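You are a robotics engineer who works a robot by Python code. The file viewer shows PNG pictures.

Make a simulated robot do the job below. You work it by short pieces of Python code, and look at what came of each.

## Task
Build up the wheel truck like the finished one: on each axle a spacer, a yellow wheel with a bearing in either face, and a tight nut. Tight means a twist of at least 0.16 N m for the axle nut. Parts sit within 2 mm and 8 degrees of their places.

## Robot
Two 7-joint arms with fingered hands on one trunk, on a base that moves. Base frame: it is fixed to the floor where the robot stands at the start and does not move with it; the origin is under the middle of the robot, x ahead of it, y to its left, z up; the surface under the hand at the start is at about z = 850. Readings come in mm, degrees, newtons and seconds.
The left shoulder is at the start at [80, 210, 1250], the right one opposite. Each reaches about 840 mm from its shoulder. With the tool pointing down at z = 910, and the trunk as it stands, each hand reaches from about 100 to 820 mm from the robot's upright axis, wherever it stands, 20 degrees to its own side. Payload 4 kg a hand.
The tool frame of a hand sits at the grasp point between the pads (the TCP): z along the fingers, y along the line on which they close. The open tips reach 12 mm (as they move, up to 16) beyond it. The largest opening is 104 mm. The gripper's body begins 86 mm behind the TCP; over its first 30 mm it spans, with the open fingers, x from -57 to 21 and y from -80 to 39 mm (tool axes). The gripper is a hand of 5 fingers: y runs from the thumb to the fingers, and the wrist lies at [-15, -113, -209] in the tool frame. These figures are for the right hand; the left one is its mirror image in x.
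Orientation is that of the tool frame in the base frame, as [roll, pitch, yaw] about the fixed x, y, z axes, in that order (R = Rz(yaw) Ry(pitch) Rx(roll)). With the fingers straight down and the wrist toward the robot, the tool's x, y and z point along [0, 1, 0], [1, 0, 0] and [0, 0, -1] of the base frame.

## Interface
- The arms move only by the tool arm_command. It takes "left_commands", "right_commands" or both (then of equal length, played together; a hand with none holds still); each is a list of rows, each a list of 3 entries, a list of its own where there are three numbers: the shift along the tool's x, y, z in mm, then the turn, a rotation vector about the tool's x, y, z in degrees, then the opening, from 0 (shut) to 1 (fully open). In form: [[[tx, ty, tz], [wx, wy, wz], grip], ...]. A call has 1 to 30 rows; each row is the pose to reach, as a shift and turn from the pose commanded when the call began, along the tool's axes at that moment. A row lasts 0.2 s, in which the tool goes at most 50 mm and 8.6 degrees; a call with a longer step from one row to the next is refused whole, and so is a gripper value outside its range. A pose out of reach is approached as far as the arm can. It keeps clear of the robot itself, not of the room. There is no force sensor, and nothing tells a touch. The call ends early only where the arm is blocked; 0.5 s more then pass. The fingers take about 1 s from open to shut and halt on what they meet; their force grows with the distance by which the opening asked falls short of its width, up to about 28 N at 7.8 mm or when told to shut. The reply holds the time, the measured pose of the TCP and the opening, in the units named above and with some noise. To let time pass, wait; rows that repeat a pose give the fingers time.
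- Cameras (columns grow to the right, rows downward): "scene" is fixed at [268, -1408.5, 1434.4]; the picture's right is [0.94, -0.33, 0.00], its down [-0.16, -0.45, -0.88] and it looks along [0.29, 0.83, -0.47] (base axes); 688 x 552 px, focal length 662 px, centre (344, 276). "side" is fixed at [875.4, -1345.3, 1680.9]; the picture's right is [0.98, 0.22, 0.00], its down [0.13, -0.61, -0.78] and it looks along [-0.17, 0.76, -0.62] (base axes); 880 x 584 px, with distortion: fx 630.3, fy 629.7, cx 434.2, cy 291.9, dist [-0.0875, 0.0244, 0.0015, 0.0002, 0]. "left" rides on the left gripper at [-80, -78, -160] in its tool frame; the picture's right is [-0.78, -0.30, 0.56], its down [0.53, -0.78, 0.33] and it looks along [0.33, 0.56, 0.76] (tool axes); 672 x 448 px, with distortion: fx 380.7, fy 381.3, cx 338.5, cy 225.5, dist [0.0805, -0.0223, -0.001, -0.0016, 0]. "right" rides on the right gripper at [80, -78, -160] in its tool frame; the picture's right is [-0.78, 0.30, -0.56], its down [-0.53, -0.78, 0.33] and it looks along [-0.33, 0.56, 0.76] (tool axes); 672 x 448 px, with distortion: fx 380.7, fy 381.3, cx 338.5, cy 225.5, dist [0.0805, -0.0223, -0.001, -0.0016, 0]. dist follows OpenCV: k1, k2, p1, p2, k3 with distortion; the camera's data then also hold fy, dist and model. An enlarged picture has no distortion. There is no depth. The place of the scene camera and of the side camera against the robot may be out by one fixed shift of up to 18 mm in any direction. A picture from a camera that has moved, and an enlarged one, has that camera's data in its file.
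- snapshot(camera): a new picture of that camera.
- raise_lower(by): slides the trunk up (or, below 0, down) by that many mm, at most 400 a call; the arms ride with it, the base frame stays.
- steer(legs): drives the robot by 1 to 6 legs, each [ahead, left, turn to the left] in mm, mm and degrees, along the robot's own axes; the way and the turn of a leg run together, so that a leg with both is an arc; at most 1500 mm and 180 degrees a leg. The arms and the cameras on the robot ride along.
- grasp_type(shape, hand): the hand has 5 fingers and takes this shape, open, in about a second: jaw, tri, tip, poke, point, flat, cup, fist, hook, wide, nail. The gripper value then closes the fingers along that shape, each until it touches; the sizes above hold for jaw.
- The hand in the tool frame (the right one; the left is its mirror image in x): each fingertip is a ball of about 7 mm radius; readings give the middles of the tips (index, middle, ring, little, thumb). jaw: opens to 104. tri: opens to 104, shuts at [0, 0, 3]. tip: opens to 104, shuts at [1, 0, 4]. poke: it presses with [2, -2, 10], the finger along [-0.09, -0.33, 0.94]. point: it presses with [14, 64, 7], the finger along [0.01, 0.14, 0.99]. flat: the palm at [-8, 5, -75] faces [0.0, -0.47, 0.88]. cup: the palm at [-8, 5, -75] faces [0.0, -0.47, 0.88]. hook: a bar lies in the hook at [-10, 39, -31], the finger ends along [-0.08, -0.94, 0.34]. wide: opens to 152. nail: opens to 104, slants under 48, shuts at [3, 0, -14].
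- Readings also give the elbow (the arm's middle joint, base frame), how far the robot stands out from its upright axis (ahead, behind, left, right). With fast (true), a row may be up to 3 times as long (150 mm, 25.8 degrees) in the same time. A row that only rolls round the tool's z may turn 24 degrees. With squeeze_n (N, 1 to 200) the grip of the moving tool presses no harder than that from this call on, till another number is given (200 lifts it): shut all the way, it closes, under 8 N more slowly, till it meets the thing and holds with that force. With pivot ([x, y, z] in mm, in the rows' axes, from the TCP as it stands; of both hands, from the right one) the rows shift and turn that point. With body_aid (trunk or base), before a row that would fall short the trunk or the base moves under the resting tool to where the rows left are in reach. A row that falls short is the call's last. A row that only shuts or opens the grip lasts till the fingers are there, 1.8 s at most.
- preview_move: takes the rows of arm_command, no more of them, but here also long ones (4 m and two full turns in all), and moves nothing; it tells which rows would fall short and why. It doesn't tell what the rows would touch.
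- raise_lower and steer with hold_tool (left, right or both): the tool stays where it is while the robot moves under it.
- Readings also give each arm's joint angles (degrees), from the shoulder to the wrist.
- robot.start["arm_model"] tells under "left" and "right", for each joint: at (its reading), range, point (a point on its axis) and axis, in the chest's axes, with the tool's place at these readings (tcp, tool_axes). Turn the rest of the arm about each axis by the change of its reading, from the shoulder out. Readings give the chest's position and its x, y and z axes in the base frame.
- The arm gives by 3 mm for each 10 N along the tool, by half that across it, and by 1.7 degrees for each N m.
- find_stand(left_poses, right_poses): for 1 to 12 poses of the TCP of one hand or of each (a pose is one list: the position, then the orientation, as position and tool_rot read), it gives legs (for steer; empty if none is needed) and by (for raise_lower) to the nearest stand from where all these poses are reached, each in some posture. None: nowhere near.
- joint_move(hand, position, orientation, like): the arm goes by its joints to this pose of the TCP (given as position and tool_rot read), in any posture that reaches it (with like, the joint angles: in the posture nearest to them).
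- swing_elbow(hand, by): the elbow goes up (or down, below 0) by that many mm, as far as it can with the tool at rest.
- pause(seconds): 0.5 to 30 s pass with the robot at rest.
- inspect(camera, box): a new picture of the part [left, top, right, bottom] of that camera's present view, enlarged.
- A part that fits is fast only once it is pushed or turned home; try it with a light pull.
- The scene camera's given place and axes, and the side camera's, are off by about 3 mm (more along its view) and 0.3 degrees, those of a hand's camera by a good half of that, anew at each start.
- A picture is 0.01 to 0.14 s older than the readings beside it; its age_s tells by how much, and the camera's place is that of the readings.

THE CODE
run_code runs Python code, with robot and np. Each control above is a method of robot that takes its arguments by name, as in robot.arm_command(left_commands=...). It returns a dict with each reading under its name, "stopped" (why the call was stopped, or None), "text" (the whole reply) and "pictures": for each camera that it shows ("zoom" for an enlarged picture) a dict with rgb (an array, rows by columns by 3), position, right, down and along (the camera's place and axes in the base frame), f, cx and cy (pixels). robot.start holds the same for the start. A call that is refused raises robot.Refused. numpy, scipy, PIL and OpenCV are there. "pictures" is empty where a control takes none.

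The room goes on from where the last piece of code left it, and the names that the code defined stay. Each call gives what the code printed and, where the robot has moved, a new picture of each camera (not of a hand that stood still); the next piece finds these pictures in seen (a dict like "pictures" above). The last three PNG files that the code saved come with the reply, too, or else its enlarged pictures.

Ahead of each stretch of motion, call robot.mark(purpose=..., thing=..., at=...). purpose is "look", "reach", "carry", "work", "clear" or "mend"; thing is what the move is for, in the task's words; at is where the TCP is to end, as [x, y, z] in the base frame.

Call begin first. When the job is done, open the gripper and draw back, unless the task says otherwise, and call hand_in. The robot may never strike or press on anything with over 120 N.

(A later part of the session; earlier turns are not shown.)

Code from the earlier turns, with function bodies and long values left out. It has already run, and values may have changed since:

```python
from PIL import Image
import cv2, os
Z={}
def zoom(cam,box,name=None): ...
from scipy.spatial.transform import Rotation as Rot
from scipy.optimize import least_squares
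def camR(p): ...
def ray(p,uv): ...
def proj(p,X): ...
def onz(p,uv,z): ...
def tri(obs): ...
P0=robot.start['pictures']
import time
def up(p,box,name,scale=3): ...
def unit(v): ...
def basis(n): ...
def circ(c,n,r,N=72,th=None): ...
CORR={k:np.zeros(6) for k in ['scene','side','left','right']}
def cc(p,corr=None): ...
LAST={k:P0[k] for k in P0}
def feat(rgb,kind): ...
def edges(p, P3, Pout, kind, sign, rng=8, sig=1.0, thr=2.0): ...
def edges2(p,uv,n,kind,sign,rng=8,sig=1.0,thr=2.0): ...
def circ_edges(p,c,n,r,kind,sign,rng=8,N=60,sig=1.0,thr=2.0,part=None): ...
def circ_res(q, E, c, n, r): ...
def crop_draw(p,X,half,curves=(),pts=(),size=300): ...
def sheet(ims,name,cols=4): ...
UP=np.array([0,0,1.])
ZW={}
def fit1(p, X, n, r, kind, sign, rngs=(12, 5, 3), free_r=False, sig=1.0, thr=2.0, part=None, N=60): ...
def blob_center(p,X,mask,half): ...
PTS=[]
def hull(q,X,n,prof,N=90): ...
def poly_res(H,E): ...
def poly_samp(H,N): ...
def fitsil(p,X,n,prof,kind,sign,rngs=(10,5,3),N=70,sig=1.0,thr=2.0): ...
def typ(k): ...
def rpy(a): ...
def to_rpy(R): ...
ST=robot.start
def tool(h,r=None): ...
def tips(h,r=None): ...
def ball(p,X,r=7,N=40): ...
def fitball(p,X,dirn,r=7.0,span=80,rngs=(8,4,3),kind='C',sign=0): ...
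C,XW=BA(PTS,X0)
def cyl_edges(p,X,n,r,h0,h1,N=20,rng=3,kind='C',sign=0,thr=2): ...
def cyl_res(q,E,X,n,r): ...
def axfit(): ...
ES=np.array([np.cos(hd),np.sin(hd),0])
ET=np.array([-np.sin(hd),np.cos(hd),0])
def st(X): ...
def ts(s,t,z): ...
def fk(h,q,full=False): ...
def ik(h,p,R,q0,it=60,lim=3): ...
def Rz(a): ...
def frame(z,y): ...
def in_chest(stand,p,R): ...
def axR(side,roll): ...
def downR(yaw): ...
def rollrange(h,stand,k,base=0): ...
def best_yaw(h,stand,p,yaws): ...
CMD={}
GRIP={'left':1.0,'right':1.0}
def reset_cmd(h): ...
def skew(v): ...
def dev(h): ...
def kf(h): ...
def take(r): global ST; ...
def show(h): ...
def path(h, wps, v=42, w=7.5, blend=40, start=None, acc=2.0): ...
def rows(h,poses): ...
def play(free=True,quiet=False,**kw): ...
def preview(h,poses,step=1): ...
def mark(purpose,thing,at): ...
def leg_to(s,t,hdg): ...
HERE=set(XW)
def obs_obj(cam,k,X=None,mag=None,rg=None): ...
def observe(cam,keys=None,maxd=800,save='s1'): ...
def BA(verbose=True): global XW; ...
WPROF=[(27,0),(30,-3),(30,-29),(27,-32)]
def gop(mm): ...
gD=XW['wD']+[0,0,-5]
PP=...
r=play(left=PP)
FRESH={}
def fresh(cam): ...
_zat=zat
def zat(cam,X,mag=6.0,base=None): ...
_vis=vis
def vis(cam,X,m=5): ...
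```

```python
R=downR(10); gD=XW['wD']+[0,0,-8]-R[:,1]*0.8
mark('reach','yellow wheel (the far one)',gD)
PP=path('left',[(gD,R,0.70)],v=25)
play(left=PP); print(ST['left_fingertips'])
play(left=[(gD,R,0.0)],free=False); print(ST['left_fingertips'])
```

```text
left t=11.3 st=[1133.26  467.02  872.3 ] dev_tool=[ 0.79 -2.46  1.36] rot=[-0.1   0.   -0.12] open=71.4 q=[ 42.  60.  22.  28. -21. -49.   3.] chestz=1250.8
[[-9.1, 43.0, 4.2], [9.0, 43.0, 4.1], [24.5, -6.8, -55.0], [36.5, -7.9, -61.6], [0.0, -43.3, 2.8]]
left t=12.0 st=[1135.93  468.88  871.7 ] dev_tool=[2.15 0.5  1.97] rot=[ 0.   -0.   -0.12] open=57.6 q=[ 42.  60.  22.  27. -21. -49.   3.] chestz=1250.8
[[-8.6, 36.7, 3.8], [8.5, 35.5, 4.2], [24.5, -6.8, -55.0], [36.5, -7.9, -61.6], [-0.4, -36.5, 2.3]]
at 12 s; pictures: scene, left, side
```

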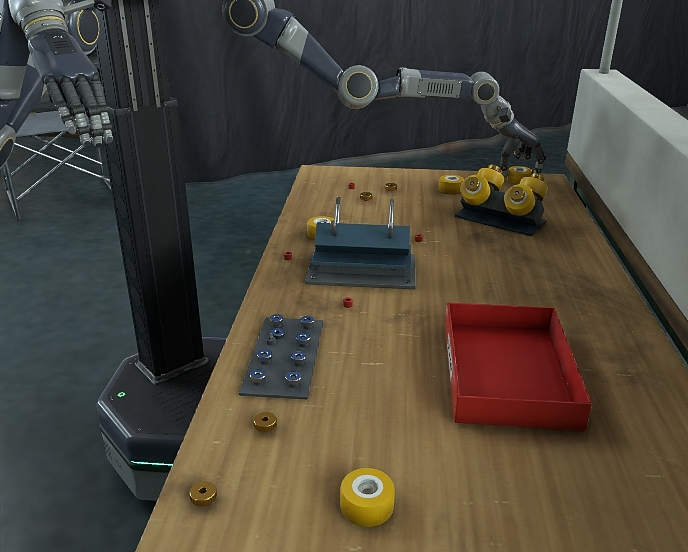

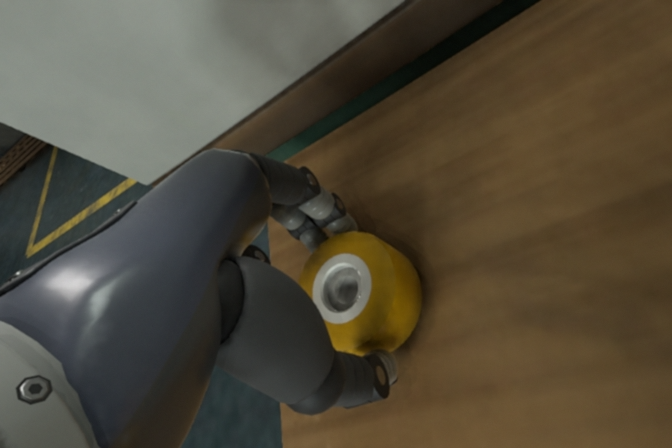

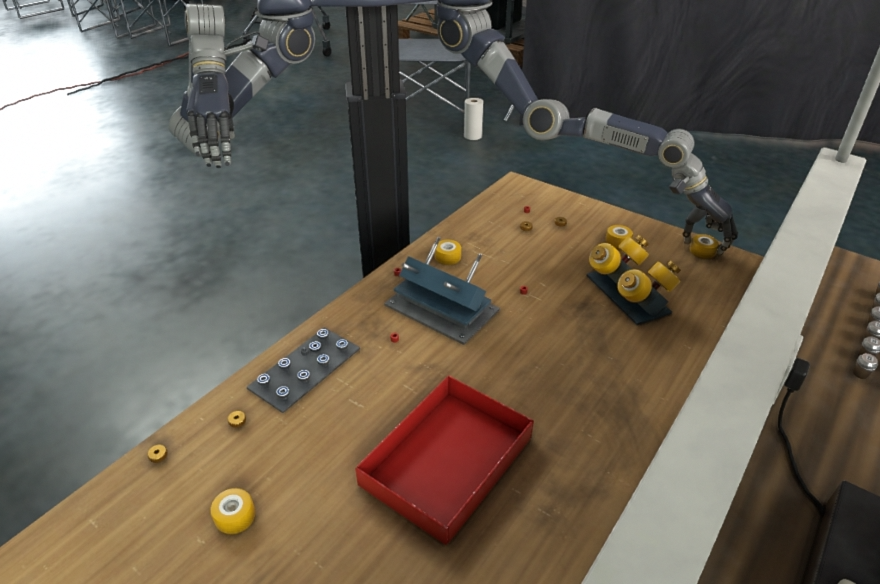

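```python
HERE.discard('wD')
x,y,a=ST['robot x, y, heading']
pr=np.array([x,y,0])+Rz(a)@[520,130,0]+[0,0,1060]
print(st(pr))
mark('carry','yellow wheel (the far one)',pr)
PP=path('left',[(gD+[0,0,150]-ES*10,downR(8),0),(pr,downR(a+24.2-10),0)],blend=90)
play(left=PP); print(ST['chest position'])
mark('carry','yellow wheel (the far one)',XW['b1']+[0,0,60])
r=take(robot.steer(legs=[leg_to(272,-70,-24.2)])); print(r['text'],r['stopped'])
for h in GRIP: reset_cmd(h)
x,y,a=ST['robot x, y, heading']; print(st([x,y,0]),a)
```

```text
[ 727.72   69.   1060.  ]
left t=16.6 st=[ 726.91   69.42 1061.1 ] dev_tool=[-0.41 -0.81 -1.1 ] rot=[-0.1   0.3  -0.02] open=46.0 q=[ -14.   41.    8.  106.   -3. -109.   -6.] chestz=1251.1
[381.9, 197.8, 1251.1]
clock: 19.6
left_position: [741.9, -276.7, 1061.0]
left_tool_rot: [179.8, -0.1, 55.1]
left_opening: 45.4
left_shape: tri
left_fingertips: [[-9.1, 34.5, 4.1], [9.1, 35.0, 4.5], [25.3, -4.7, -64.9], [36.4, -6.2, -71.1], [0.0, -31.7, 3.2]]
left_joint angles: [-14.1, 40.7, 7.8, 106.1, -3.3, -109.2, -5.5]
left_elbow: [515.2, -135.4, 1008.7]
right_position: [478.2, -658.2, 1147.0]
right_tool_rot: [-179.7, -0.1, 64.9]
right_opening: 103.6
right_shape: jaw
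right_fingertips: [[6.2, 57.1, 2.7], [-10.9, 59.0, 3.6], [-28.3, 58.7, -0.2], [-43.1, 57.3, -19.2], [-0.2, -59.5, 1.7]]
right_joint angles: [57.7, 61.8, -33.3, 113.1, 53.7, -115.3, 16.5]
right_elbow: [219.0, -653.4, 1095.7]
trunk travel left (down, up): [-626.0, 214.0]
robot x, y, heading: [217.0, -173.0, -25.2]
stands out: [587.0, 270.0, 287.0, 506.0]
chest position: [219.1, -178.5, 1250.9]
chest axes: [[0.906, -0.4233, -0.0029], [0.4233, 0.906, 0.0015], [0.002, -0.0026, 1.0]] None
[268.87 -68.75   0.  ] -25.2
at 20 s; pictures: scene, right, left, side
```

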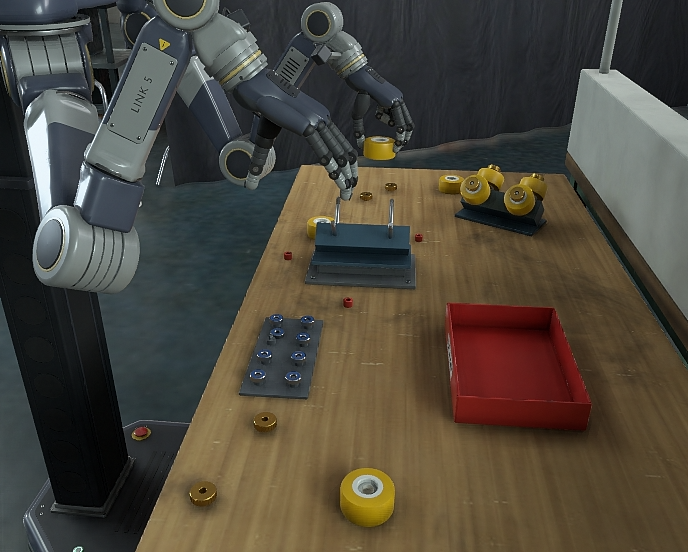

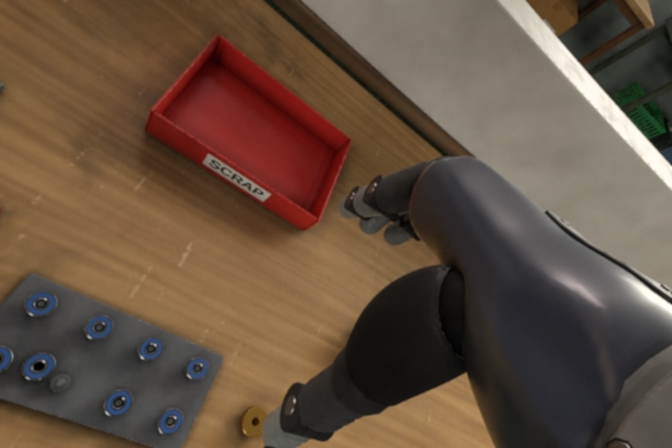

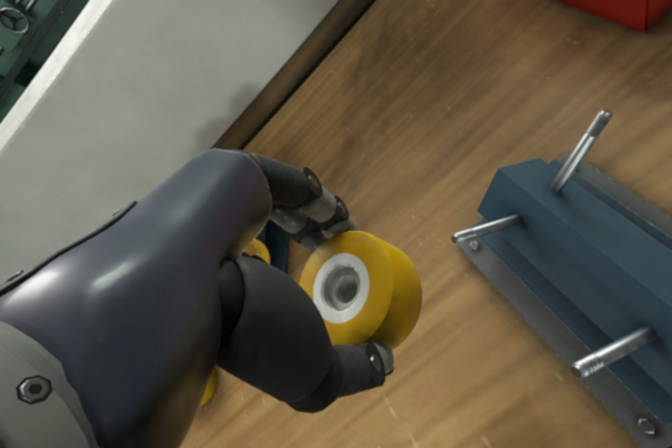

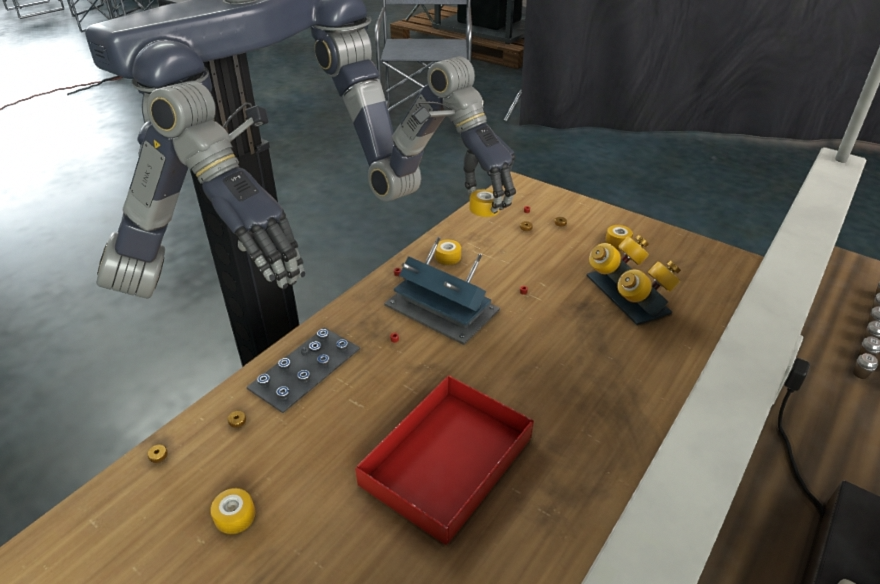

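```python
WPROF=[(27.6,0),(29.9,-2.4),(29.9,-29.6),(27.6,-32)]
def pose_fit(views,X,n,model,rngs=(10,5,3),fixn=False,prior=None,verbose=True,draw=None,half=40,size=400,nprior=None):
    # model: list of ('circ',r,h,kind,sign[,part]) or ('sil',prof,kind,sign); views: pictures
    X=np.array(X,float); n=unit(n); X00=X.copy(); n00=n.copy()
    for rg in rngs:
        data=[]
        for p in views:
            q=cc(p); s=q['f']/((X-q['position'])@q['along']); r_=max(2.5,rg*s/3.3)
            for m in model:
                if m[0]=='circ':
                    if (q['position']-X)@n<0.12*np.linalg.norm(q['position']-X): continue
                    E=circ_edges(p,X+n*m[2],n,m[1],m[3],m[4],r_,60,1.0,m[5] if len(m)>5 else 6)
                else:
                    uv,nn=poly_samp(hull(q,X,n,m[1]),90); E,_=edges2(p,uv,nn,m[2],m[3],r_,1.0,m[4] if len(m)>4 else 4)
                if len(E)>5: data.append((p,q,m,E,s))
        a,b=basis(n)
        def parts(x):
            Xn=X+x[:3]; nn=unit(n+a*x[3]/50+b*x[4]/50) if not fixn else n
            return Xn,nn,[((circ_res(q,E,Xn+nn*m[2],nn,m[1]) if m[0]=='circ' else poly_res(hull(q,Xn,nn,m[1]),E))-x[5+i])/s for i,(p,q,m,E,s) in enumerate(data)]
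        def f(x):
            Xn,nn,rs=parts(x); r=[np.concatenate(rs),x[5:]*0.5,x[3:5]*1e-3]
            if prior is not None: r.append((Xn-X00)*prior)
            if nprior is not None: r.append((nn-n00)*50*nprior)
            return np.concatenate(r)
        sol=least_squares(f,np.zeros(5+len(data)),loss='cauchy',f_scale=0.15 if rg<6 else 0.5,jac='3-point',diff_step=None)
        Xn,nn,rs=parts(sol.x); X,n=Xn,nn
    if verbose: print('fit',[(p['cam'],m[0],int((np.abs(r)<0.25).sum()),len(r),round(float(sol.x[5+i]/s),2)) for i,((p,q,m,E,s),r) in enumerate(zip(data,rs))])
    if draw:
        ims=[]
        for p in views:
            q=cc(p); s=q['f']/((X-q['position'])@q['along']); cur=[]
            for m in model: cur+=[circ(X+n*m[2],n,m[1],30)] if m[0]=='circ' else [circ(X+n*h,n,r,30) for r,h in (m[1][0],m[1][-1])]
            hm=np.mean([h for m in model if m[0]=='sil' for r,h in m[1]] or [0])
            ims.append(crop_draw(p,X+n*hm,half*s,cur,[d[3][np.abs(r)<0.25] for d,r in zip(data,rs) if d[0] is p],size))
        sheet(ims,draw,len(ims))
    return X,n
WMODEL=[('circ',17.3,0,'yel',+1,8),('sil',WPROF,'yel',-1,4)]
def views(cams,X,mag=6,hmag=2.5): return [zat(c,X,mag if c in('scene','side') else hmag) for c in cams]
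def intool(h,X,n):
    p,R=tool(h); a=R.T@(X-p); b=R.T@n
    print('in tool',a,'axis tilt',np.degrees([np.arctan2(b[0],-b[2]),np.arctan2(b[1],-b[2])])); return a,b
p,R=tool('left'); X=p+R@[0,1,-9.5]
V=views(['scene','side','left'],X-[0,0,14])
Xw,nw=pose_fit(V,X,UP,WMODEL,draw='s1'); HW=intool('left',Xw,nw)
Xw2,nw2=pose_fit(V[:2],Xw,nw,WMODEL,rngs=(4,3)); intool('left',Xw2,nw2)
Xw2,nw2=pose_fit(V[2:],Xw,nw,WMODEL,rngs=(4,3)); intool('left',Xw2,nw2)
observe('right')
```

```text
fit [('scene', 'circ', 52, 60, 0.05), ('scene', 'sil', 40, 79, 0.01), ('side', 'circ', 42, 49, -0.01), ('side', 'sil', 60, 67, -0.5), ('left', 'circ', 8, 30, 0.01), ('left', 'sil', 35, 53, 0.12)]
in tool [-1.02  0.01 -8.59] axis tilt [3.61 0.29]
fit [('scene', 'circ', 56, 60, -0.06), ('scene', 'sil', 42, 80, -0.15), ('side', 'circ', 48, 49, -0.05), ('side', 'sil', 47, 70, -0.56)]
in tool [-0.82  0.16 -8.56] axis tilt [3.26 0.32]
fit [('left', 'circ', 54, 54, 0.01), ('left', 'sil', 53, 58, 0.2)]
in tool [-0.3   1.07 -5.03] axis tilt [ 3.09 -0.48]
b1 [ 0.12 -0.22  0.01]; b2 [ 0.04 -0.19 -0.  ]; b3 [ 0.09 -0.22  0.02]; b4 [-0.02 -0.19  0.02]; b5 [ 0.03 -0.26  0.04]; b6 [-0.02 -0.23  0.05]; b7 [-0.01 -0.24  0.06];
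at 20 s; pictures: s1.png
```

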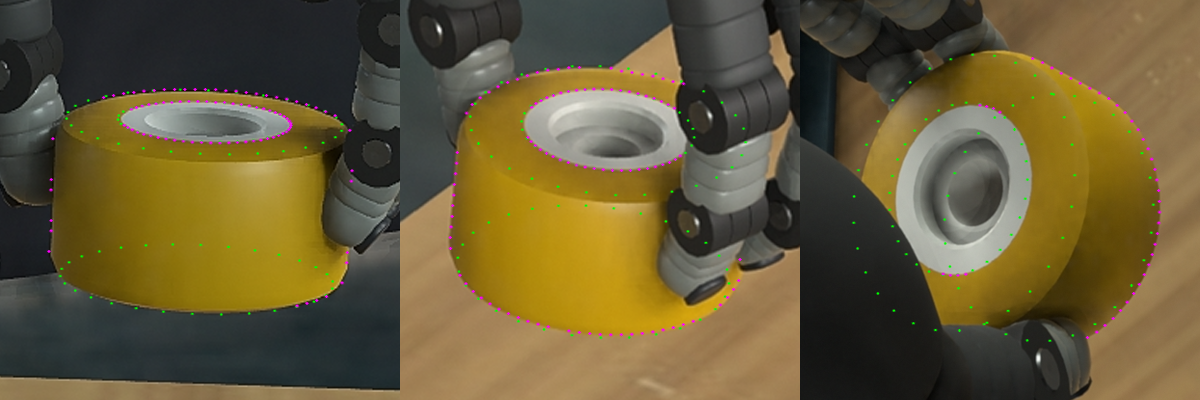

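```python
def wprof(x):
    r0,r1,h1,rm,H=x
    return [(17.3,0),(r1,-h1),(rm,-h1-4),(r0,-H/2+4),(r0,-H/2-4),(rm,-H+h1+4),(r1,-H+h1),(17.3,-H)]
dat=[]
for k,cam in[('A','scene'),('A','side'),('B','right'),('B','left'),('C','left'),('D','left'),('B','side'),('C','scene')]:
    p=ZW[k,cam]; q=cc(p); X=fit1(p,XW['w'+k],UP,17.3,'yel',+1,(6,3),True)['X']
    uv,nn=poly_samp(hull(q,X,UP,wprof([30,28.8,1.5,29.5,32])),160); E,_=edges2(p,uv,nn,'yel',-1,6,1.0,4); dat.append((p,q,X,E,q['f']/((X-q['position'])@q['along'])))
f=lambda x:np.concatenate([poly_res(hull(q,X,UP,wprof(x)),E)/s for p,q,X,E,s in dat])
s=least_squares(f,[30,28.8,1.5,29.5,32],loss='cauchy',f_scale=.15); print(s.x,np.median(np.abs(s.fun)))
ims=[crop_draw(p,X-[0,0,15],42*sc,[circ(X+UP*h,UP,r,40) for r,h in wprof(s.x)[1::5]],[E],400) for p,q,X,E,sc in dat[:3]]
p=Z['d1']; sheet(ims,'s1',3)
Image.fromarray(cv2.warpAffine(p['rgb'],cv2.getRotationMatrix2D((500,330),41.5,1.6),(880,660),flags=cv2.INTER_CUBIC)).save('s2.png')
```

```text
[29.34 29.6   2.22 29.43 32.17] 0.1876009815480847
at 20 s; pictures: s1.png, s2.png
```

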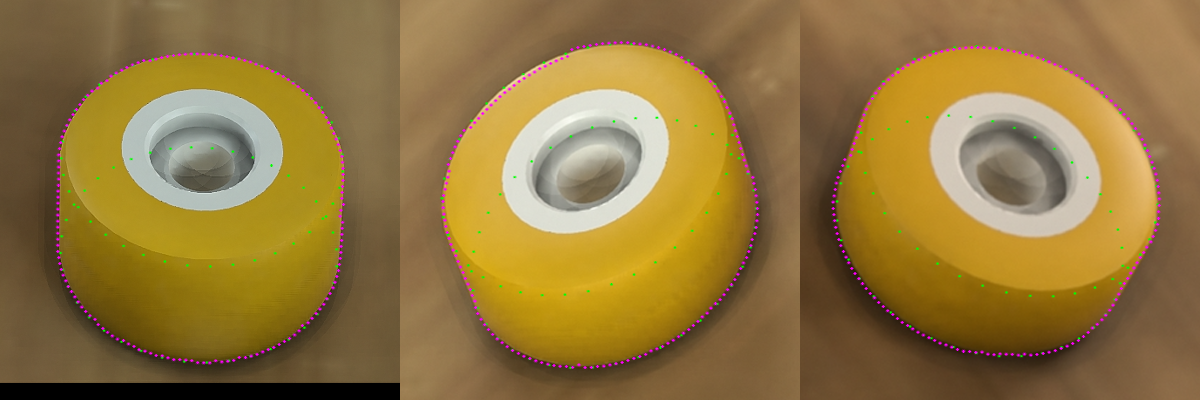

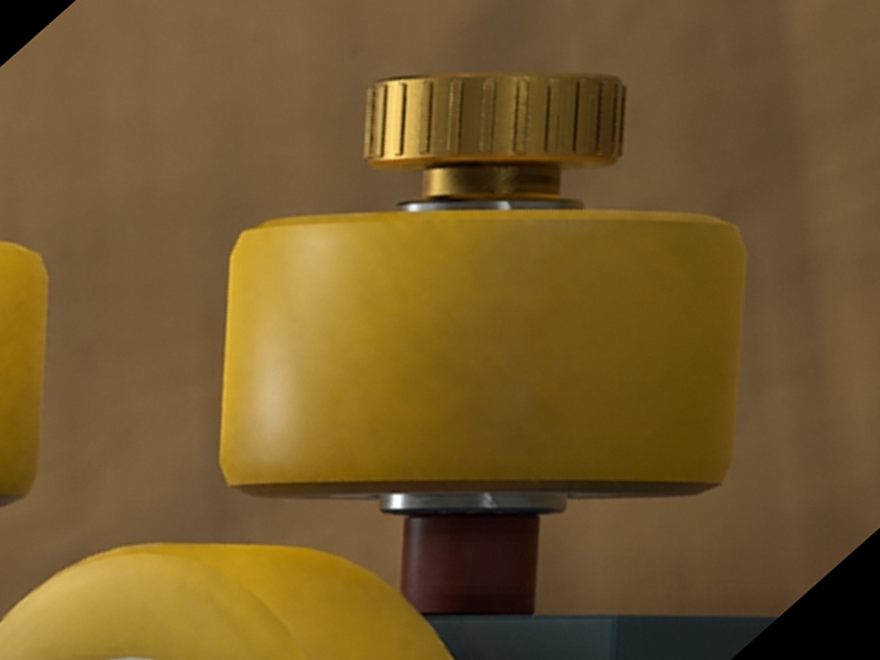

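```python
WPROF=[(24,0),(28.6,-0.8),(29.95,-4),(29.95,-28),(28.6,-31.2),(24,-32)]
NPROF=[(14.4,0),(15,-0.6),(15,-9.4),(14.4,-10)]
WMODEL=[('circ',17.3,0,'yel',+1,8),('sil',WPROF,'C',0,4)]
for k,cams in[('A',['scene','side']),('B',['side','left','right'])]:
    X,n=pose_fit([ZW[k,c] for c in cams],XW['w'+k],UP,WMODEL,rngs=(4,3)); print(X-XW['w'+k],np.degrees(n[:2]))
Xw,nw=pose_fit(V,Xw,nw,WMODEL,rngs=(4,3),draw='s1'); HW=intool('left',Xw,nw)
Xw2,nw2=pose_fit(V[:2],Xw,nw,WMODEL,rngs=(4,3)); intool('left',Xw2,nw2)
Xw2,nw2=pose_fit(V[2:],Xw,nw,WMODEL,rngs=(4,3)); intool('left',Xw2,nw2)
BA()
```

```text
fit [('scene', 'circ', 60, 60, -0.21), ('scene', 'sil', 90, 90, -0.1), ('side', 'circ', 60, 60, -0.21), ('side', 'sil', 89, 90, -0.08)]
[0.01 0.01 0.02] [0.05 0.04]
fit [('side', 'circ', 60, 60, -0.08), ('side', 'sil', 62, 73, -0.24), ('left', 'circ', 60, 60, -0.19), ('left', 'sil', 89, 89, -0.07), ('right', 'circ', 37, 60, -0.15), ('right', 'sil', 59, 90, 0.04)]
[-0.02  0.02  0.07] [-0.04  0.02]
fit [('scene', 'circ', 54, 60, -0.07), ('scene', 'sil', 64, 80, -0.12), ('side', 'circ', 49, 49, -0.08), ('side', 'sil', 51, 74, -0.27), ('left', 'circ', 6, 28, 0.01), ('left', 'sil', 17, 31, 0.62)]
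in tool [-0.72  0.04 -8.48] axis tilt [3.06 0.31]
fit [('scene', 'circ', 56, 60, -0.07), ('scene', 'sil', 66, 78, -0.1), ('side', 'circ', 49, 49, -0.08), ('side', 'sil', 50, 75, -0.28)]
in tool [-0.77  0.1  -8.51] axis tilt [3.08 0.31]
fit [('left', 'circ', 54, 54, -0.05), ('left', 'sil', 56, 60, 0.02)]
in tool [-1.22  0.12 -6.84] axis tilt [3.69 0.37]
scene [-0.44 -0.37 14.62  0.1   0.17 -0.47] sd [1.55 1.53 2.76 0.01 0.04 0.02]
side [ 3.56 -3.93  7.13  0.06 -0.14  0.06] sd [1.59 1.5  2.72 0.02 0.04 0.02]
left [-1.67  1.62  0.1   0.04  0.01 -0.08] sd [0.51 0.46 0.39 0.05 0.05 0.05]
right [ 1.85 -1.26 -0.49  0.   -0.08 -0.07] sd [0.5  0.38 0.37 0.05 0.05 0.05]
z {'b': np.float64(870.77), 'b2': np.float64(862.7), 'n': np.float64(863.41), 's': np.float64(855.65), 'w': np.float64(881.66)} sd 0.37489934873143577 xy sd [0.36 0.43] moved [ 0.04 -0.08 -0.01] scale 1.00005 pitch 49.9726858915482
shots [[-0.14  0.09 -0.09  0.03 -0.    0.02]
 [-0.09 -0.    0.11 -0.03 -0.03 -0.02]
 [ 0.16 -0.02 -0.01  0.    0.04 -0.01]
 [ 0.01 -0.09  0.02 -0.05  0.01 -0.02]
 [ 0.13  0.   -0.09  0.04 -0.01  0.02]
 [-0.07  0.03  0.06  0.01 -0.02 -0.01]]
obs rms 0.36 1.2
at 20 s; pictures: s1.png
```

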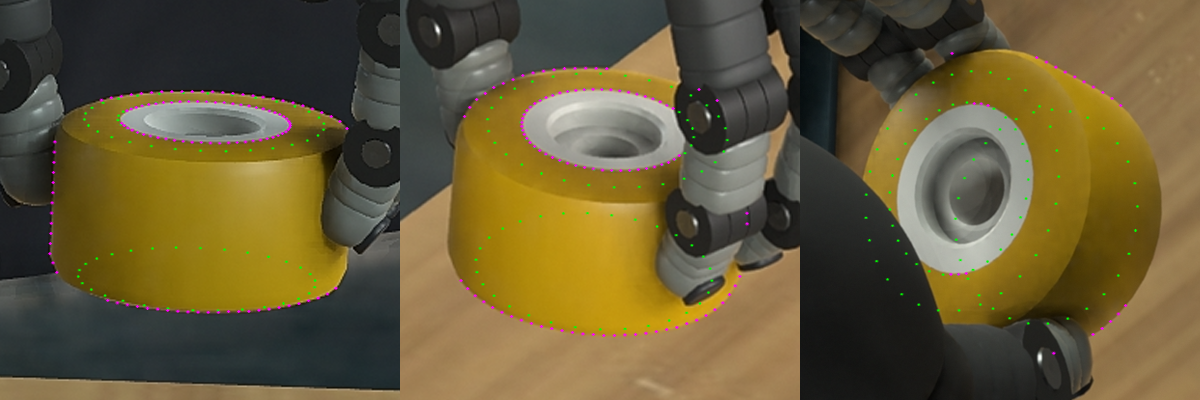

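```python
def rot_between(a,b):
    a,b=unit(a),unit(b); v=np.cross(a,b); s=np.linalg.norm(v)
    return np.eye(3) if s<1e-9 else Rot.from_rotvec(v/s*np.arctan2(s,a@b)).as_matrix()
def place(held,X,n,Rn):
    a,b=held; R=rot_between(Rn@b,n)@Rn; return np.array(X)-R@a,R
HW=(np.array([-0.77,0.1,-8.5]),unit([np.tan(np.radians(3.1)),np.tan(np.radians(0.3)),-1]))
pb,Rb=place(HW,XW['b1']+[0,0,32+9],UP,downR(-12))
mark('carry','yellow wheel onto a bearing',pb)
PP=path('left',[(pb+[0,0,120]+ET*40,Rb,0),(pb,Rb,0)],blend=90)
print(np.array([st(p) for p,_,_ in PP]))
play(left=PP); print(ST['chest position'])
X=XW['b1']+[0,0,41]; V=views(['scene','side','left'],X-[0,0,20])
Xw,nw=pose_fit(V[:2],X,UP,WMODEL,draw='s1',half=45); HW2=intool('left',Xw,nw); print('bottom vs bearing',st(Xw-nw*32)-st(XW['b1']),np.degrees(st(nw)[:2]))
Xw2,nw2=pose_fit(V[2:],Xw,nw,WMODEL,rngs=(6,4,3)); intool('left',Xw2,nw2)
observe('left')
```

```text
[[ 786.88   42.5  1059.74]
 [ 777.19   13.95 1055.97]
 [ 764.03  -24.79 1050.84]
 [ 750.87  -63.54 1045.72]
 [ 737.72 -102.3  1040.59]
 [ 724.56 -141.05 1035.47]
 [ 711.95 -179.33 1027.13]
 [ 701.75 -214.33 1008.28]
 [ 695.49 -241.86  978.53]
 [ 693.42 -259.98  941.7 ]
 [ 693.36 -269.72  912.93]
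 [ 693.36 -272.92  903.32]]
left t=22.6 st=[ 693.67 -272.3   903.5 ] dev_tool=[ 0.68  0.17 -0.14] rot=[ 0.21 -0.1  -0.11] open=45.1 q=[-52.  38. -11.  71. -23. -85.  47.] chestz=1251.9
[218.3, -177.7, 1251.9]
fit [('scene', 'circ', 60, 60, -0.08), ('scene', 'sil', 66, 80, -0.15), ('side', 'circ', 29, 33, -0.08), ('side', 'sil', 54, 67, -0.12)]
in tool [-1.38  0.96 -8.91] axis tilt [3.63 0.3 ]
bottom vs bearing [ 0.87 -0.48  9.57] [0.33 0.58]
fit [('left', 'circ', 54, 54, -0.09), ('left', 'sil', 56, 63, 0.02)]
in tool [-1.02  1.34 -7.93] axis tilt [3.74 0.32]
b0 [-0.09 -0.28 -0.1 ]; b2 [ 0.01 -0.17 -0.01]; b3 [-0.02 -0.01 -0.01]; b4 [ 0.12 -0.03  0.02]; b5 [0.08 0.01 0.03]; b7 [0.19 0.05 0.02];
at 23 s; pictures: scene, left, side, s1.png
```

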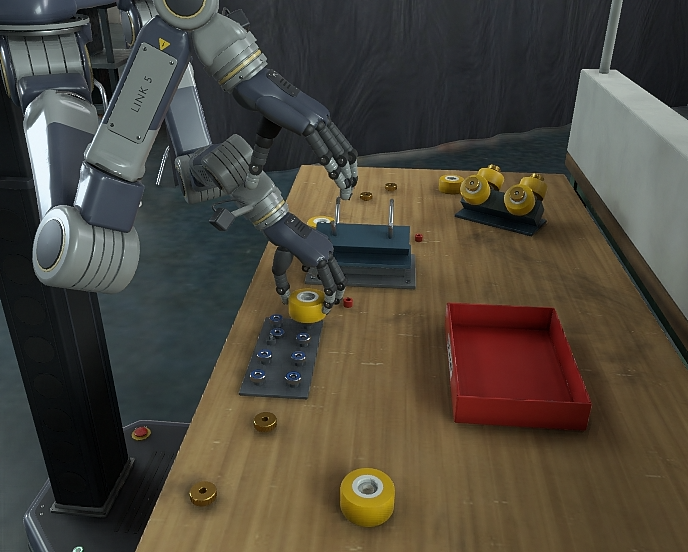

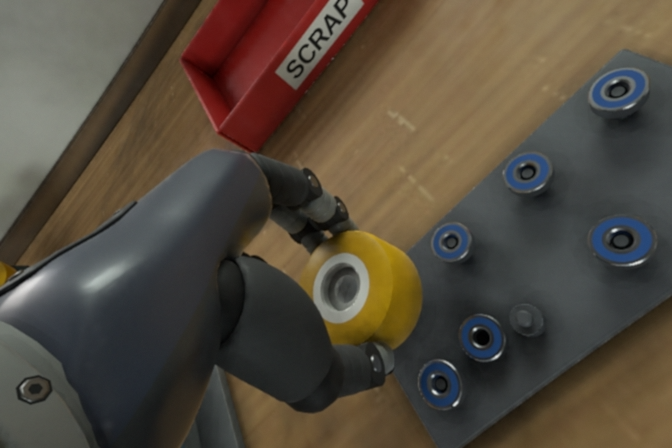

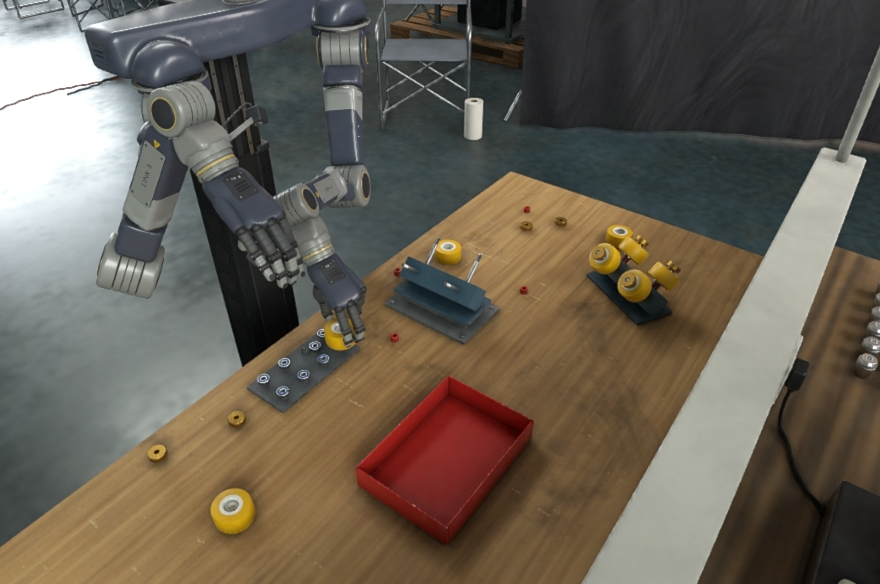

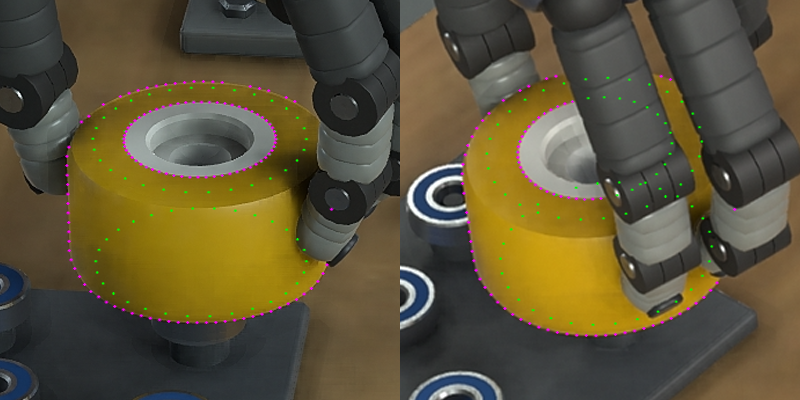

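```python
MOUNT={}
for h in GRIP:
    p,R=tool(h,robot.start); q=cc(P0[h],np.zeros(6)); MOUNT[h]=(R.T@(q['position']-p),R.T@camR(q).T); print(h,MOUNT[h][0],MOUNT[h][1].T.ravel()*100)
for h,sx in(('left',-1),('right',1)):
    Rm=MOUNT['right'][1] if h=='right' else None
M=np.diag([-1,1,1.]); Rr=MOUNT['right'][1]; Rl=M@MOUNT['left'][1]@M
Rav=Rot.from_matrix([Rr,Rl]).mean().as_matrix(); print('mirror diff deg',np.degrees(Rot.from_matrix(Rr@Rl.T).as_rotvec()))
def tool_pic(p):
    q=cc(p,np.zeros(6)); t,Rm=MOUNT[p['cam']]; R=camR(q).T@Rm.T; return q['position']-R@t,R
def tool_now(h):
    take(robot.snapshot(camera=h)); FRESH[h]=ST['clock']; return tool_pic(LAST[h])
def intool(h,X,n,pr=True):
    p,R=tool_now(h); a=R.T@(X-p); b=R.T@n
    if pr: print('in tool',a,'axis tilt',np.degrees([np.arctan2(b[0],-b[2]),np.arctan2(b[1],-b[2])]))
    return a,b
print(tool_now('left')[0],tool('left')[0],tool_pic(V[2])[0])
def correct(h,X,n,Xt,nt):
    # commanded pose that takes the held part from its measured pose (X,n) to (Xt,nt)
    dR=rot_between(n,nt); p,R=CMD[h]; return np.array(Xt)+dR@(p-X),dR@R
Xb=Xw-nw*32
p1,R1=correct('left',Xb,nw,XW['b1']+[0,0,3],UP)
mark('work','press the wheel onto the bearing',p1-[0,0,11])
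PP=path('left',[(p1,R1,0),(p1-[0,0,11],R1,0)],v=4,blend=2)
print(len(PP)); play(left=PP,free=False); print(ST['left_fingertips'])
X=XW['b1']+[0,0,30]; V=views(['scene','side','left'],X-[0,0,20])
Xw,nw=pose_fit(V,X,UP,WMODEL,draw='s1',half=45); HW2=intool('left',Xw,nw); print('bottom vs bearing',st(Xw-nw*32)-st(XW['b1']),np.degrees(st(nw)[:2]))
```

```text
left [ -80.32  -77.56 -159.17] [-77.64 -29.44  55.73  53.43 -77.65  33.41  33.44  55.71  76.01]
right [  80.45  -77.28 -158.19] [-77.52  29.67 -55.77 -53.58 -77.64  33.17 -33.46  55.59  76.09]
mirror diff deg [ 0.12 -0.07 -0.08]
[ 519.93 -533.    903.8 ] [ 520.9 -532.9  903.5] [ 519.93 -533.    903.8 ]
7
left t=24.1 st=[ 692.58 -272.57  886.7 ] dev_tool=[-0.19  0.05 -0.82] rot=[-0.1  -0.23 -0.14] open=45.1 q=[-52.  37. -12.  69. -24. -83.  48.] chestz=1251.8
[[-9.1, 34.5, 4.1], [9.1, 35.0, 4.5], [25.3, -4.7, -64.9], [36.4, -6.2, -71.1], [0.1, -31.8, 2.5]]
fit [('scene', 'circ', 54, 60, -0.12), ('scene', 'sil', 68, 80, -0.27), ('side', 'circ', 33, 35, -0.1), ('side', 'sil', 53, 65, -0.07), ('left', 'circ', 9, 52, -0.01), ('left', 'sil', 36, 55, 0.29)]
in tool [-0.47  1.71 -9.65] axis tilt [3.45 0.5 ]
bottom vs bearing [-0.3   0.17 -5.38] [ 0.1  -0.17]
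at 24 s; pictures: scene, left, side, s1.png
```

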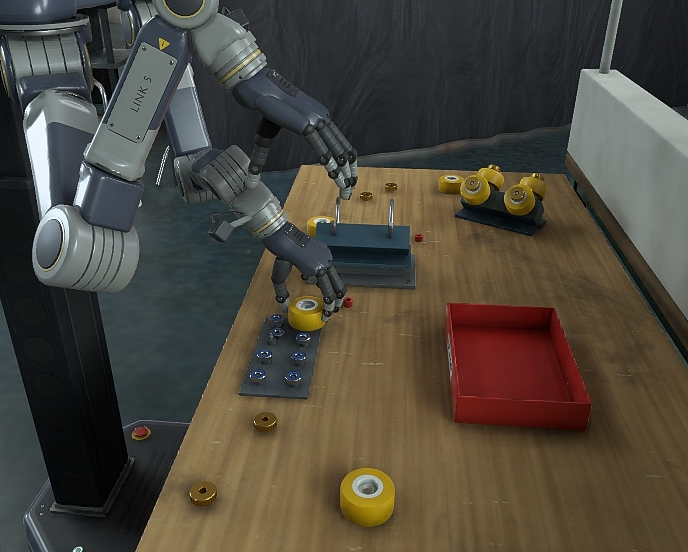

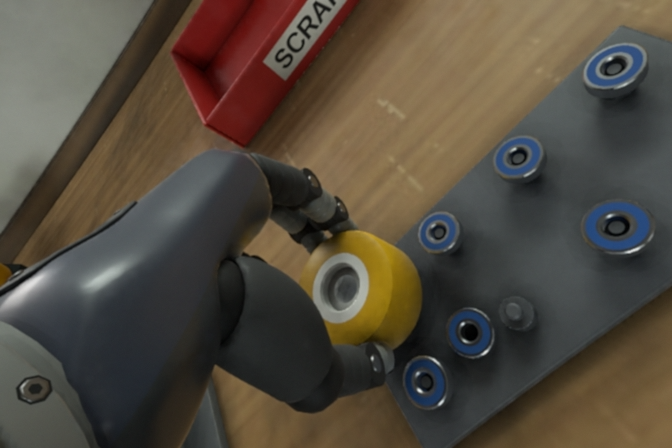

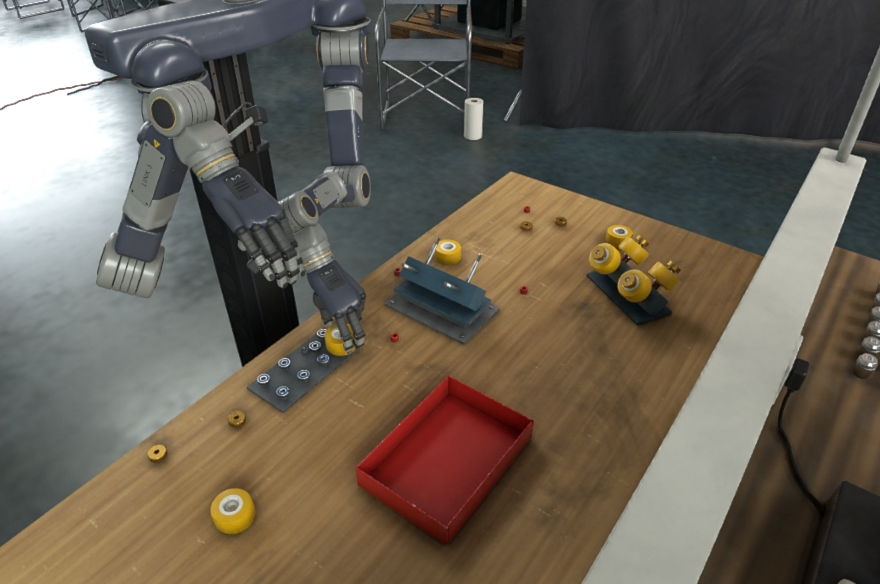

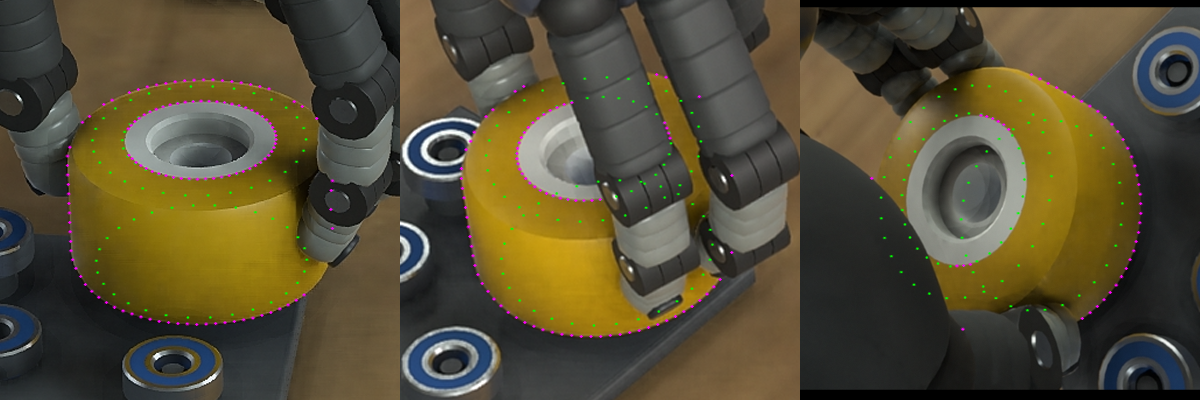

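```python
print('rest',st(tool_now('left')[0]),'cmd',st(CMD['left'][0]))
Xw,nw=pose_fit(views(['scene','side','left'],X-[0,0,20]),Xw,nw,WMODEL,rngs=(4,3)); print('bottom vs bearing',st(Xw-nw*32)-st(XW['b1']),np.degrees(st(nw)[:2]))
p1,R1=CMD['left']
mark('work','press the wheel onto the bearing',p1-[0,0,8])
play(left=path('left',[(p1-[0,0,8],R1,0)],v=3),free=False); print(ST['left_fingertips'],ST['chest position'])
for i in range(6):
    p,R=tool_now('left'); print(st(p),np.degrees(Rot.from_matrix(R1.T@R).as_rotvec())); time.sleep(0.25)
V=views(['scene','side','left'],X-[0,0,20])
Xw,nw=pose_fit(V,Xw,nw,WMODEL,rngs=(6,3),draw='s1',half=45); HW2=intool('left',Xw,nw); print('bottom vs bearing',st(Xw-nw*32)-st(XW['b1']),np.degrees(st(nw)[:2]))
```

```text
rest [ 691.53 -272.67  887.78] cmd [ 692.59 -272.33  885.89]
fit [('scene', 'circ', 54, 60, -0.12), ('scene', 'sil', 68, 80, -0.27), ('side', 'circ', 33, 35, -0.1), ('side', 'sil', 56, 64, -0.07), ('left', 'circ', 9, 52, -0.01), ('left', 'sil', 36, 55, 0.29)]
bottom vs bearing [-0.29  0.16 -5.38] [ 0.09 -0.17]
left t=25.3 st=[ 692.07 -274.11  888.5 ] dev_tool=[ -1.26   0.05 -10.7 ] rot=[-0.61 -0.53 -0.04] open=45.6 q=[-52.  37. -12.  69. -24. -83.  49.] chestz=1251.3
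[[-9.1, 34.5, 4.1], [9.1, 35.0, 4.5], [25.3, -4.7, -64.9], [36.4, -6.2, -71.1], [0.1, -31.8, 2.5]] [217.0, -175.5, 1251.3]
[ 690.64 -273.56  888.37] [-0.43 -0.48 -0.08]
[ 690.64 -273.56  888.37] [-0.43 -0.48 -0.08]
[ 690.64 -273.56  888.37] [-0.43 -0.48 -0.08]
[ 690.64 -273.56  888.37] [-0.43 -0.48 -0.08]
[ 690.64 -273.56  888.37] [-0.43 -0.48 -0.08]
[ 690.64 -273.56  888.37] [-0.43 -0.48 -0.08]
fit [('scene', 'circ', 47, 60, -0.18), ('scene', 'sil', 61, 79, -0.33), ('side', 'circ', 32, 34, -0.15), ('side', 'sil', 51, 67, -0.11), ('left', 'circ', 12, 52, -0.01), ('left', 'sil', 34, 54, 0.47)]
in tool [ 0.29  2.44 -8.94] axis tilt [3.02 0.99]
bottom vs bearing [-0.37  0.03 -5.42] [ 0.12 -0.26]
at 25 s; pictures: scene, side, s1.png
```

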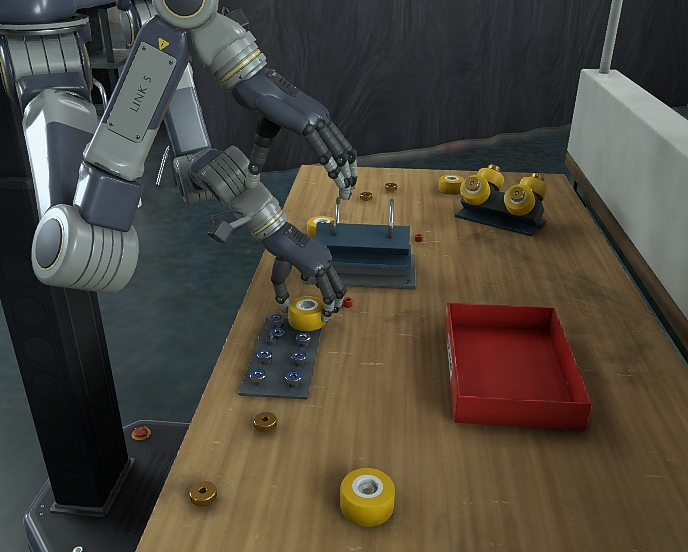

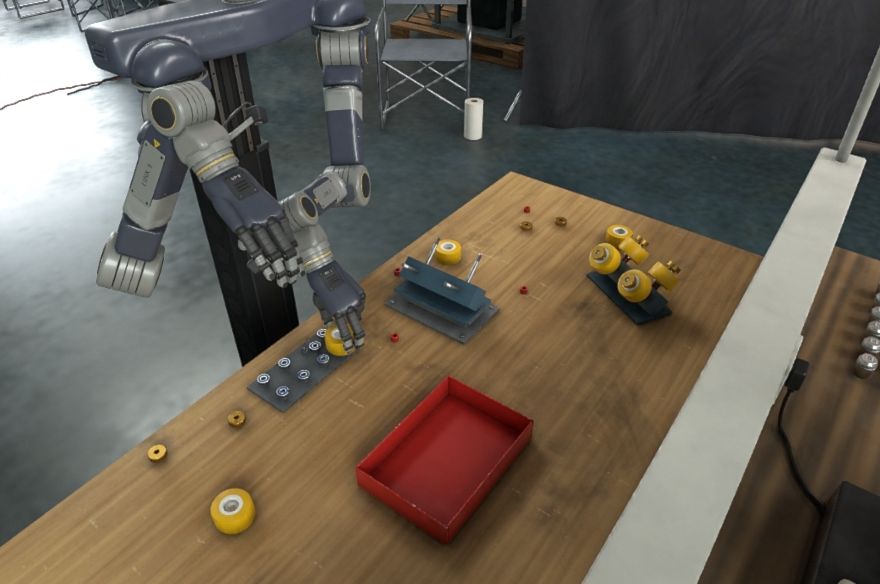

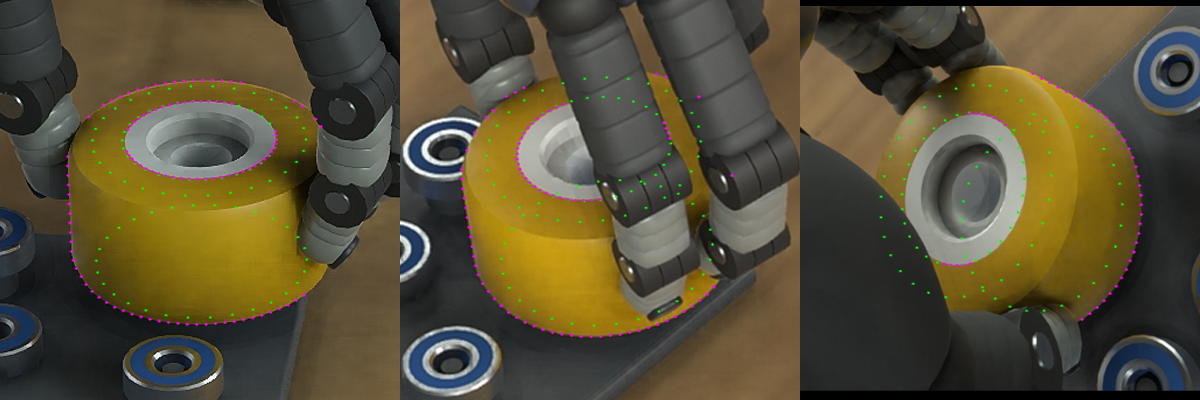

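```python
HERE.discard('b1')
def pnp(obs,cam,w=(3,0.7)):
    def f(x):
        r=[(proj(cc(p,CORR[cam]+x),XW[k])-uv)*np.linalg.norm(XW[k]-p['position'])/p['f']/0.06 for k,p,uv in obs]
        return np.r_[np.concatenate(r),x[:3]/w[0],x[3:]/w[1]]
    s=least_squares(f,np.zeros(6),loss='soft_l1',f_scale=2); sd=np.sqrt(np.diag(np.linalg.inv(s.jac.T@s.jac))); return s.x,sd,s.fun[:-6].std()
n0=len(PTS); observe('left'); cur=PTS[n0:]; del PTS[n0:]
shots={}
for k,p,uv in PTS+cur:
    if p['cam'] in GRIP: shots.setdefault((p['cam'],p.get('clock',0)),[]).append((k,p,uv))
for s,ob in shots.items():
    if len(ob)>3:
        x,sd,rm=pnp(ob,s[0]); p=ob[0][1]; a,b=tool_pic(p); q=cc(p,CORR[s[0]]+x); q0=cc(p)
        loc=camR(q0)@(a-q0['position']); print(s,len(ob),x,'sd',sd,round(rm,2),'TCP true-read',st(q['position']+camR(q).T@loc-a))
```

```text
b0 [-0.95 -0.04 -0.41]; b2 [-0.88 -0.01 -0.33]; b3 [-0.78  0.02 -0.45]; b4 [-0.9   0.02 -0.17]; b5 [-0.81 -0.03 -0.36]; b7 [-0.81  0.   -0.27]; 
('left', 0) 7 [-0.32  0.4   0.05  0.06  0.03 -0.01] sd [0.18 0.17 0.11 0.01 0.02 0.01] 0.85 TCP true-read [-0.19  0.27 -0.  ]
('right', 0) 5 [-0.05 -0.27  0.04 -0.06  0.01 -0.02] sd [0.4  0.19 0.07 0.02 0.04 0.01] 0.45 TCP true-read [0.03 0.05 0.03]
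('left', 4.7) 10 [-0.69 -0.25  0.4  -0.06  0.04 -0.03] sd [0.41 0.31 0.22 0.03 0.05 0.02] 0.34 TCP true-read [0.64 0.08 0.04]
('right', 4.7) 9 [ 0.62  0.16  0.03  0.05 -0.05  0.01] sd [0.36 0.49 0.24 0.05 0.03 0.03] 0.38 TCP true-read [-0.12 -0.37  0.2 ]
('right', 19.6) 7 [-0.35  0.03 -0.02  0.01  0.02 -0.03] sd [0.99 1.6  0.76 0.19 0.14 0.11] 0.3 TCP true-read [-0.07  0.22 -0.14]
('left', 22.6) 6 [-0.44 -0.62 -0.35 -0.14  0.08  0.14] sd [0.53 0.38 0.26 0.1  0.16 0.04] 0.31 TCP true-read [-0.06 -0.04  0.53]
('left', 25.3) 6 [-1.11 -0.63  0.46 -0.06  0.11  0.07] sd [0.46 0.33 0.21 0.09 0.15 0.04] 0.33 TCP true-read [0.88 0.35 0.32]
at 25 s; pictures: 195_zoom.png, 196_zoom.png, 197_zoom.png
```

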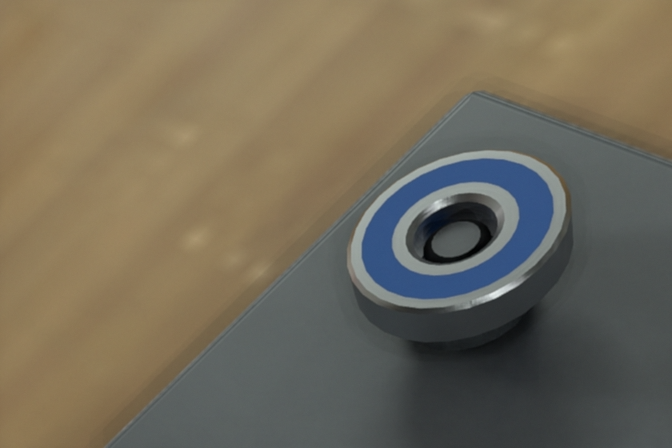

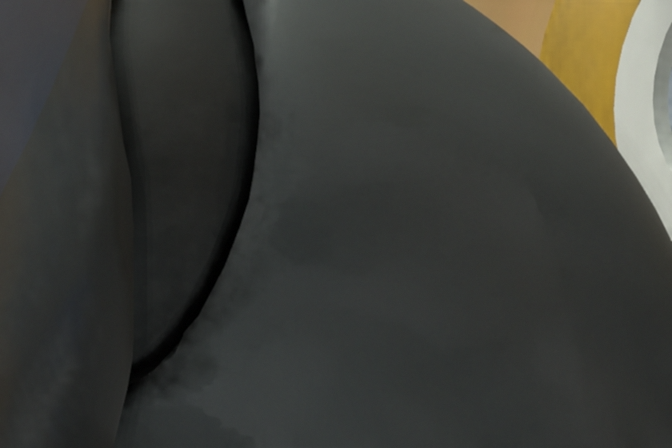

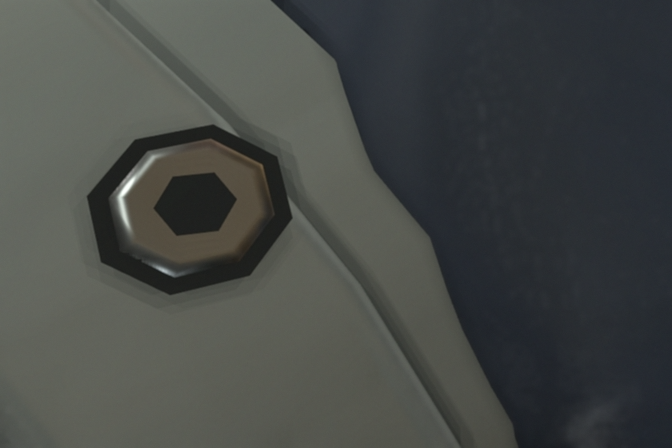

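```python
XD=np.r_[XW['b1'][:2],XW['b1'][2]+26.6]
pl,Rl=CMD['left']; pu=pl+[0,0,10]
mark('clear','yellow wheel on the post',pu+[0,0,60])
play(left=[(pl+[0,0,5],Rl,0),(pu,Rl,0),(pu,Rl,0.76)],free=False)
r=take(robot.grasp_type(shape='tri',hand='right')); print(ST['right_fingertips'])
gS=XW['sp3']+[0,0,6.6]; RS=downR(-20)
PL=path('left',[(pu+[0,0,150]+ET*30,downR(-10),0.76),(gS+[-20,0,175]-ET*20,RS,0.4),(gS+[0,0,30],RS,0.33)],blend=[90,90])
gB=XW['b5']+[0,0,1.5]; RB=downR(0)
PR=path('right',[(gB+[0,0,28],RB,0.38)])
PR=[(*CMD['right'],1.0)]*(len(PL)-len(PR))+PR
print(np.array([np.r_[st(a[0]),st(b[0])] for a,b in zip(PL,PR)]))
preview('left',PL); preview('right',PR)
```

```text
left t=27.2 st=[ 690.98 -272.41  888.2 ] dev_tool=[-0.39 -1.56 -0.34] rot=[ 0.1  -0.13 -0.13] open=80.6 q=[-52.  37. -12.  70. -24. -84.  48.] chestz=1251.9
[[8.0, 58.1, 3.2], [-9.7, 59.6, 4.1], [-24.9, -7.4, -52.0], [-36.7, -9.3, -54.6], [-0.2, -59.5, 1.7]]
[[ 692.59 -270.25  898.27  706.13 -404.09 1147.  ]
 [ 692.59 -264.02  929.42  706.13 -404.09 1147.  ]
 [ 693.36 -254.42  970.42  706.13 -404.09 1147.  ]
 [ 699.9  -235.23 1007.04  706.13 -404.09 1147.  ]
 [ 714.63 -203.88 1030.27  706.13 -404.09 1147.  ]
 [ 733.95 -167.36 1037.54  706.13 -404.09 1147.  ]
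 [ 754.3  -130.43 1037.65  706.13 -404.09 1147.  ]
 [ 774.67  -93.5  1037.57  706.13 -404.09 1147.  ]
 [ 795.04  -56.57 1037.49  705.6  -402.84 1136.78]
 [ 815.41  -19.65 1037.32  704.01 -399.11 1106.13]
 [ 835.53   16.61 1030.7   701.86 -394.1  1064.88]
 [ 853.08   47.72 1009.03  699.72 -389.08 1023.63]
 [ 864.66   67.52  974.01  697.58 -384.06  982.38]
 [ 870.79   77.29  933.51  695.44 -379.05  941.13]
 [ 874.68   83.31  902.56  693.84 -375.32  910.48]
 [ 875.98   85.31  892.25  693.31 -374.07  900.27]]
every row is in reach
left fingertips at the last pose, as now bent (base frame): [[860.0, -320.0, 889.0], [872.0, -309.0, 889.0], [845.0, -259.0, 947.0], [853.0, -249.0, 954.0], [799.0, -248.0, 889.0]]
every row is in reach
right fingertips at the last pose, as now bent (base frame): [[535.0, -641.0, 897.0], [529.0, -657.0, 896.0], [462.0, -644.0, 952.0], [455.0, -654.0, 955.0], [425.0, -600.0, 898.0]]
at 28 s; pictures: scene, left, side
```

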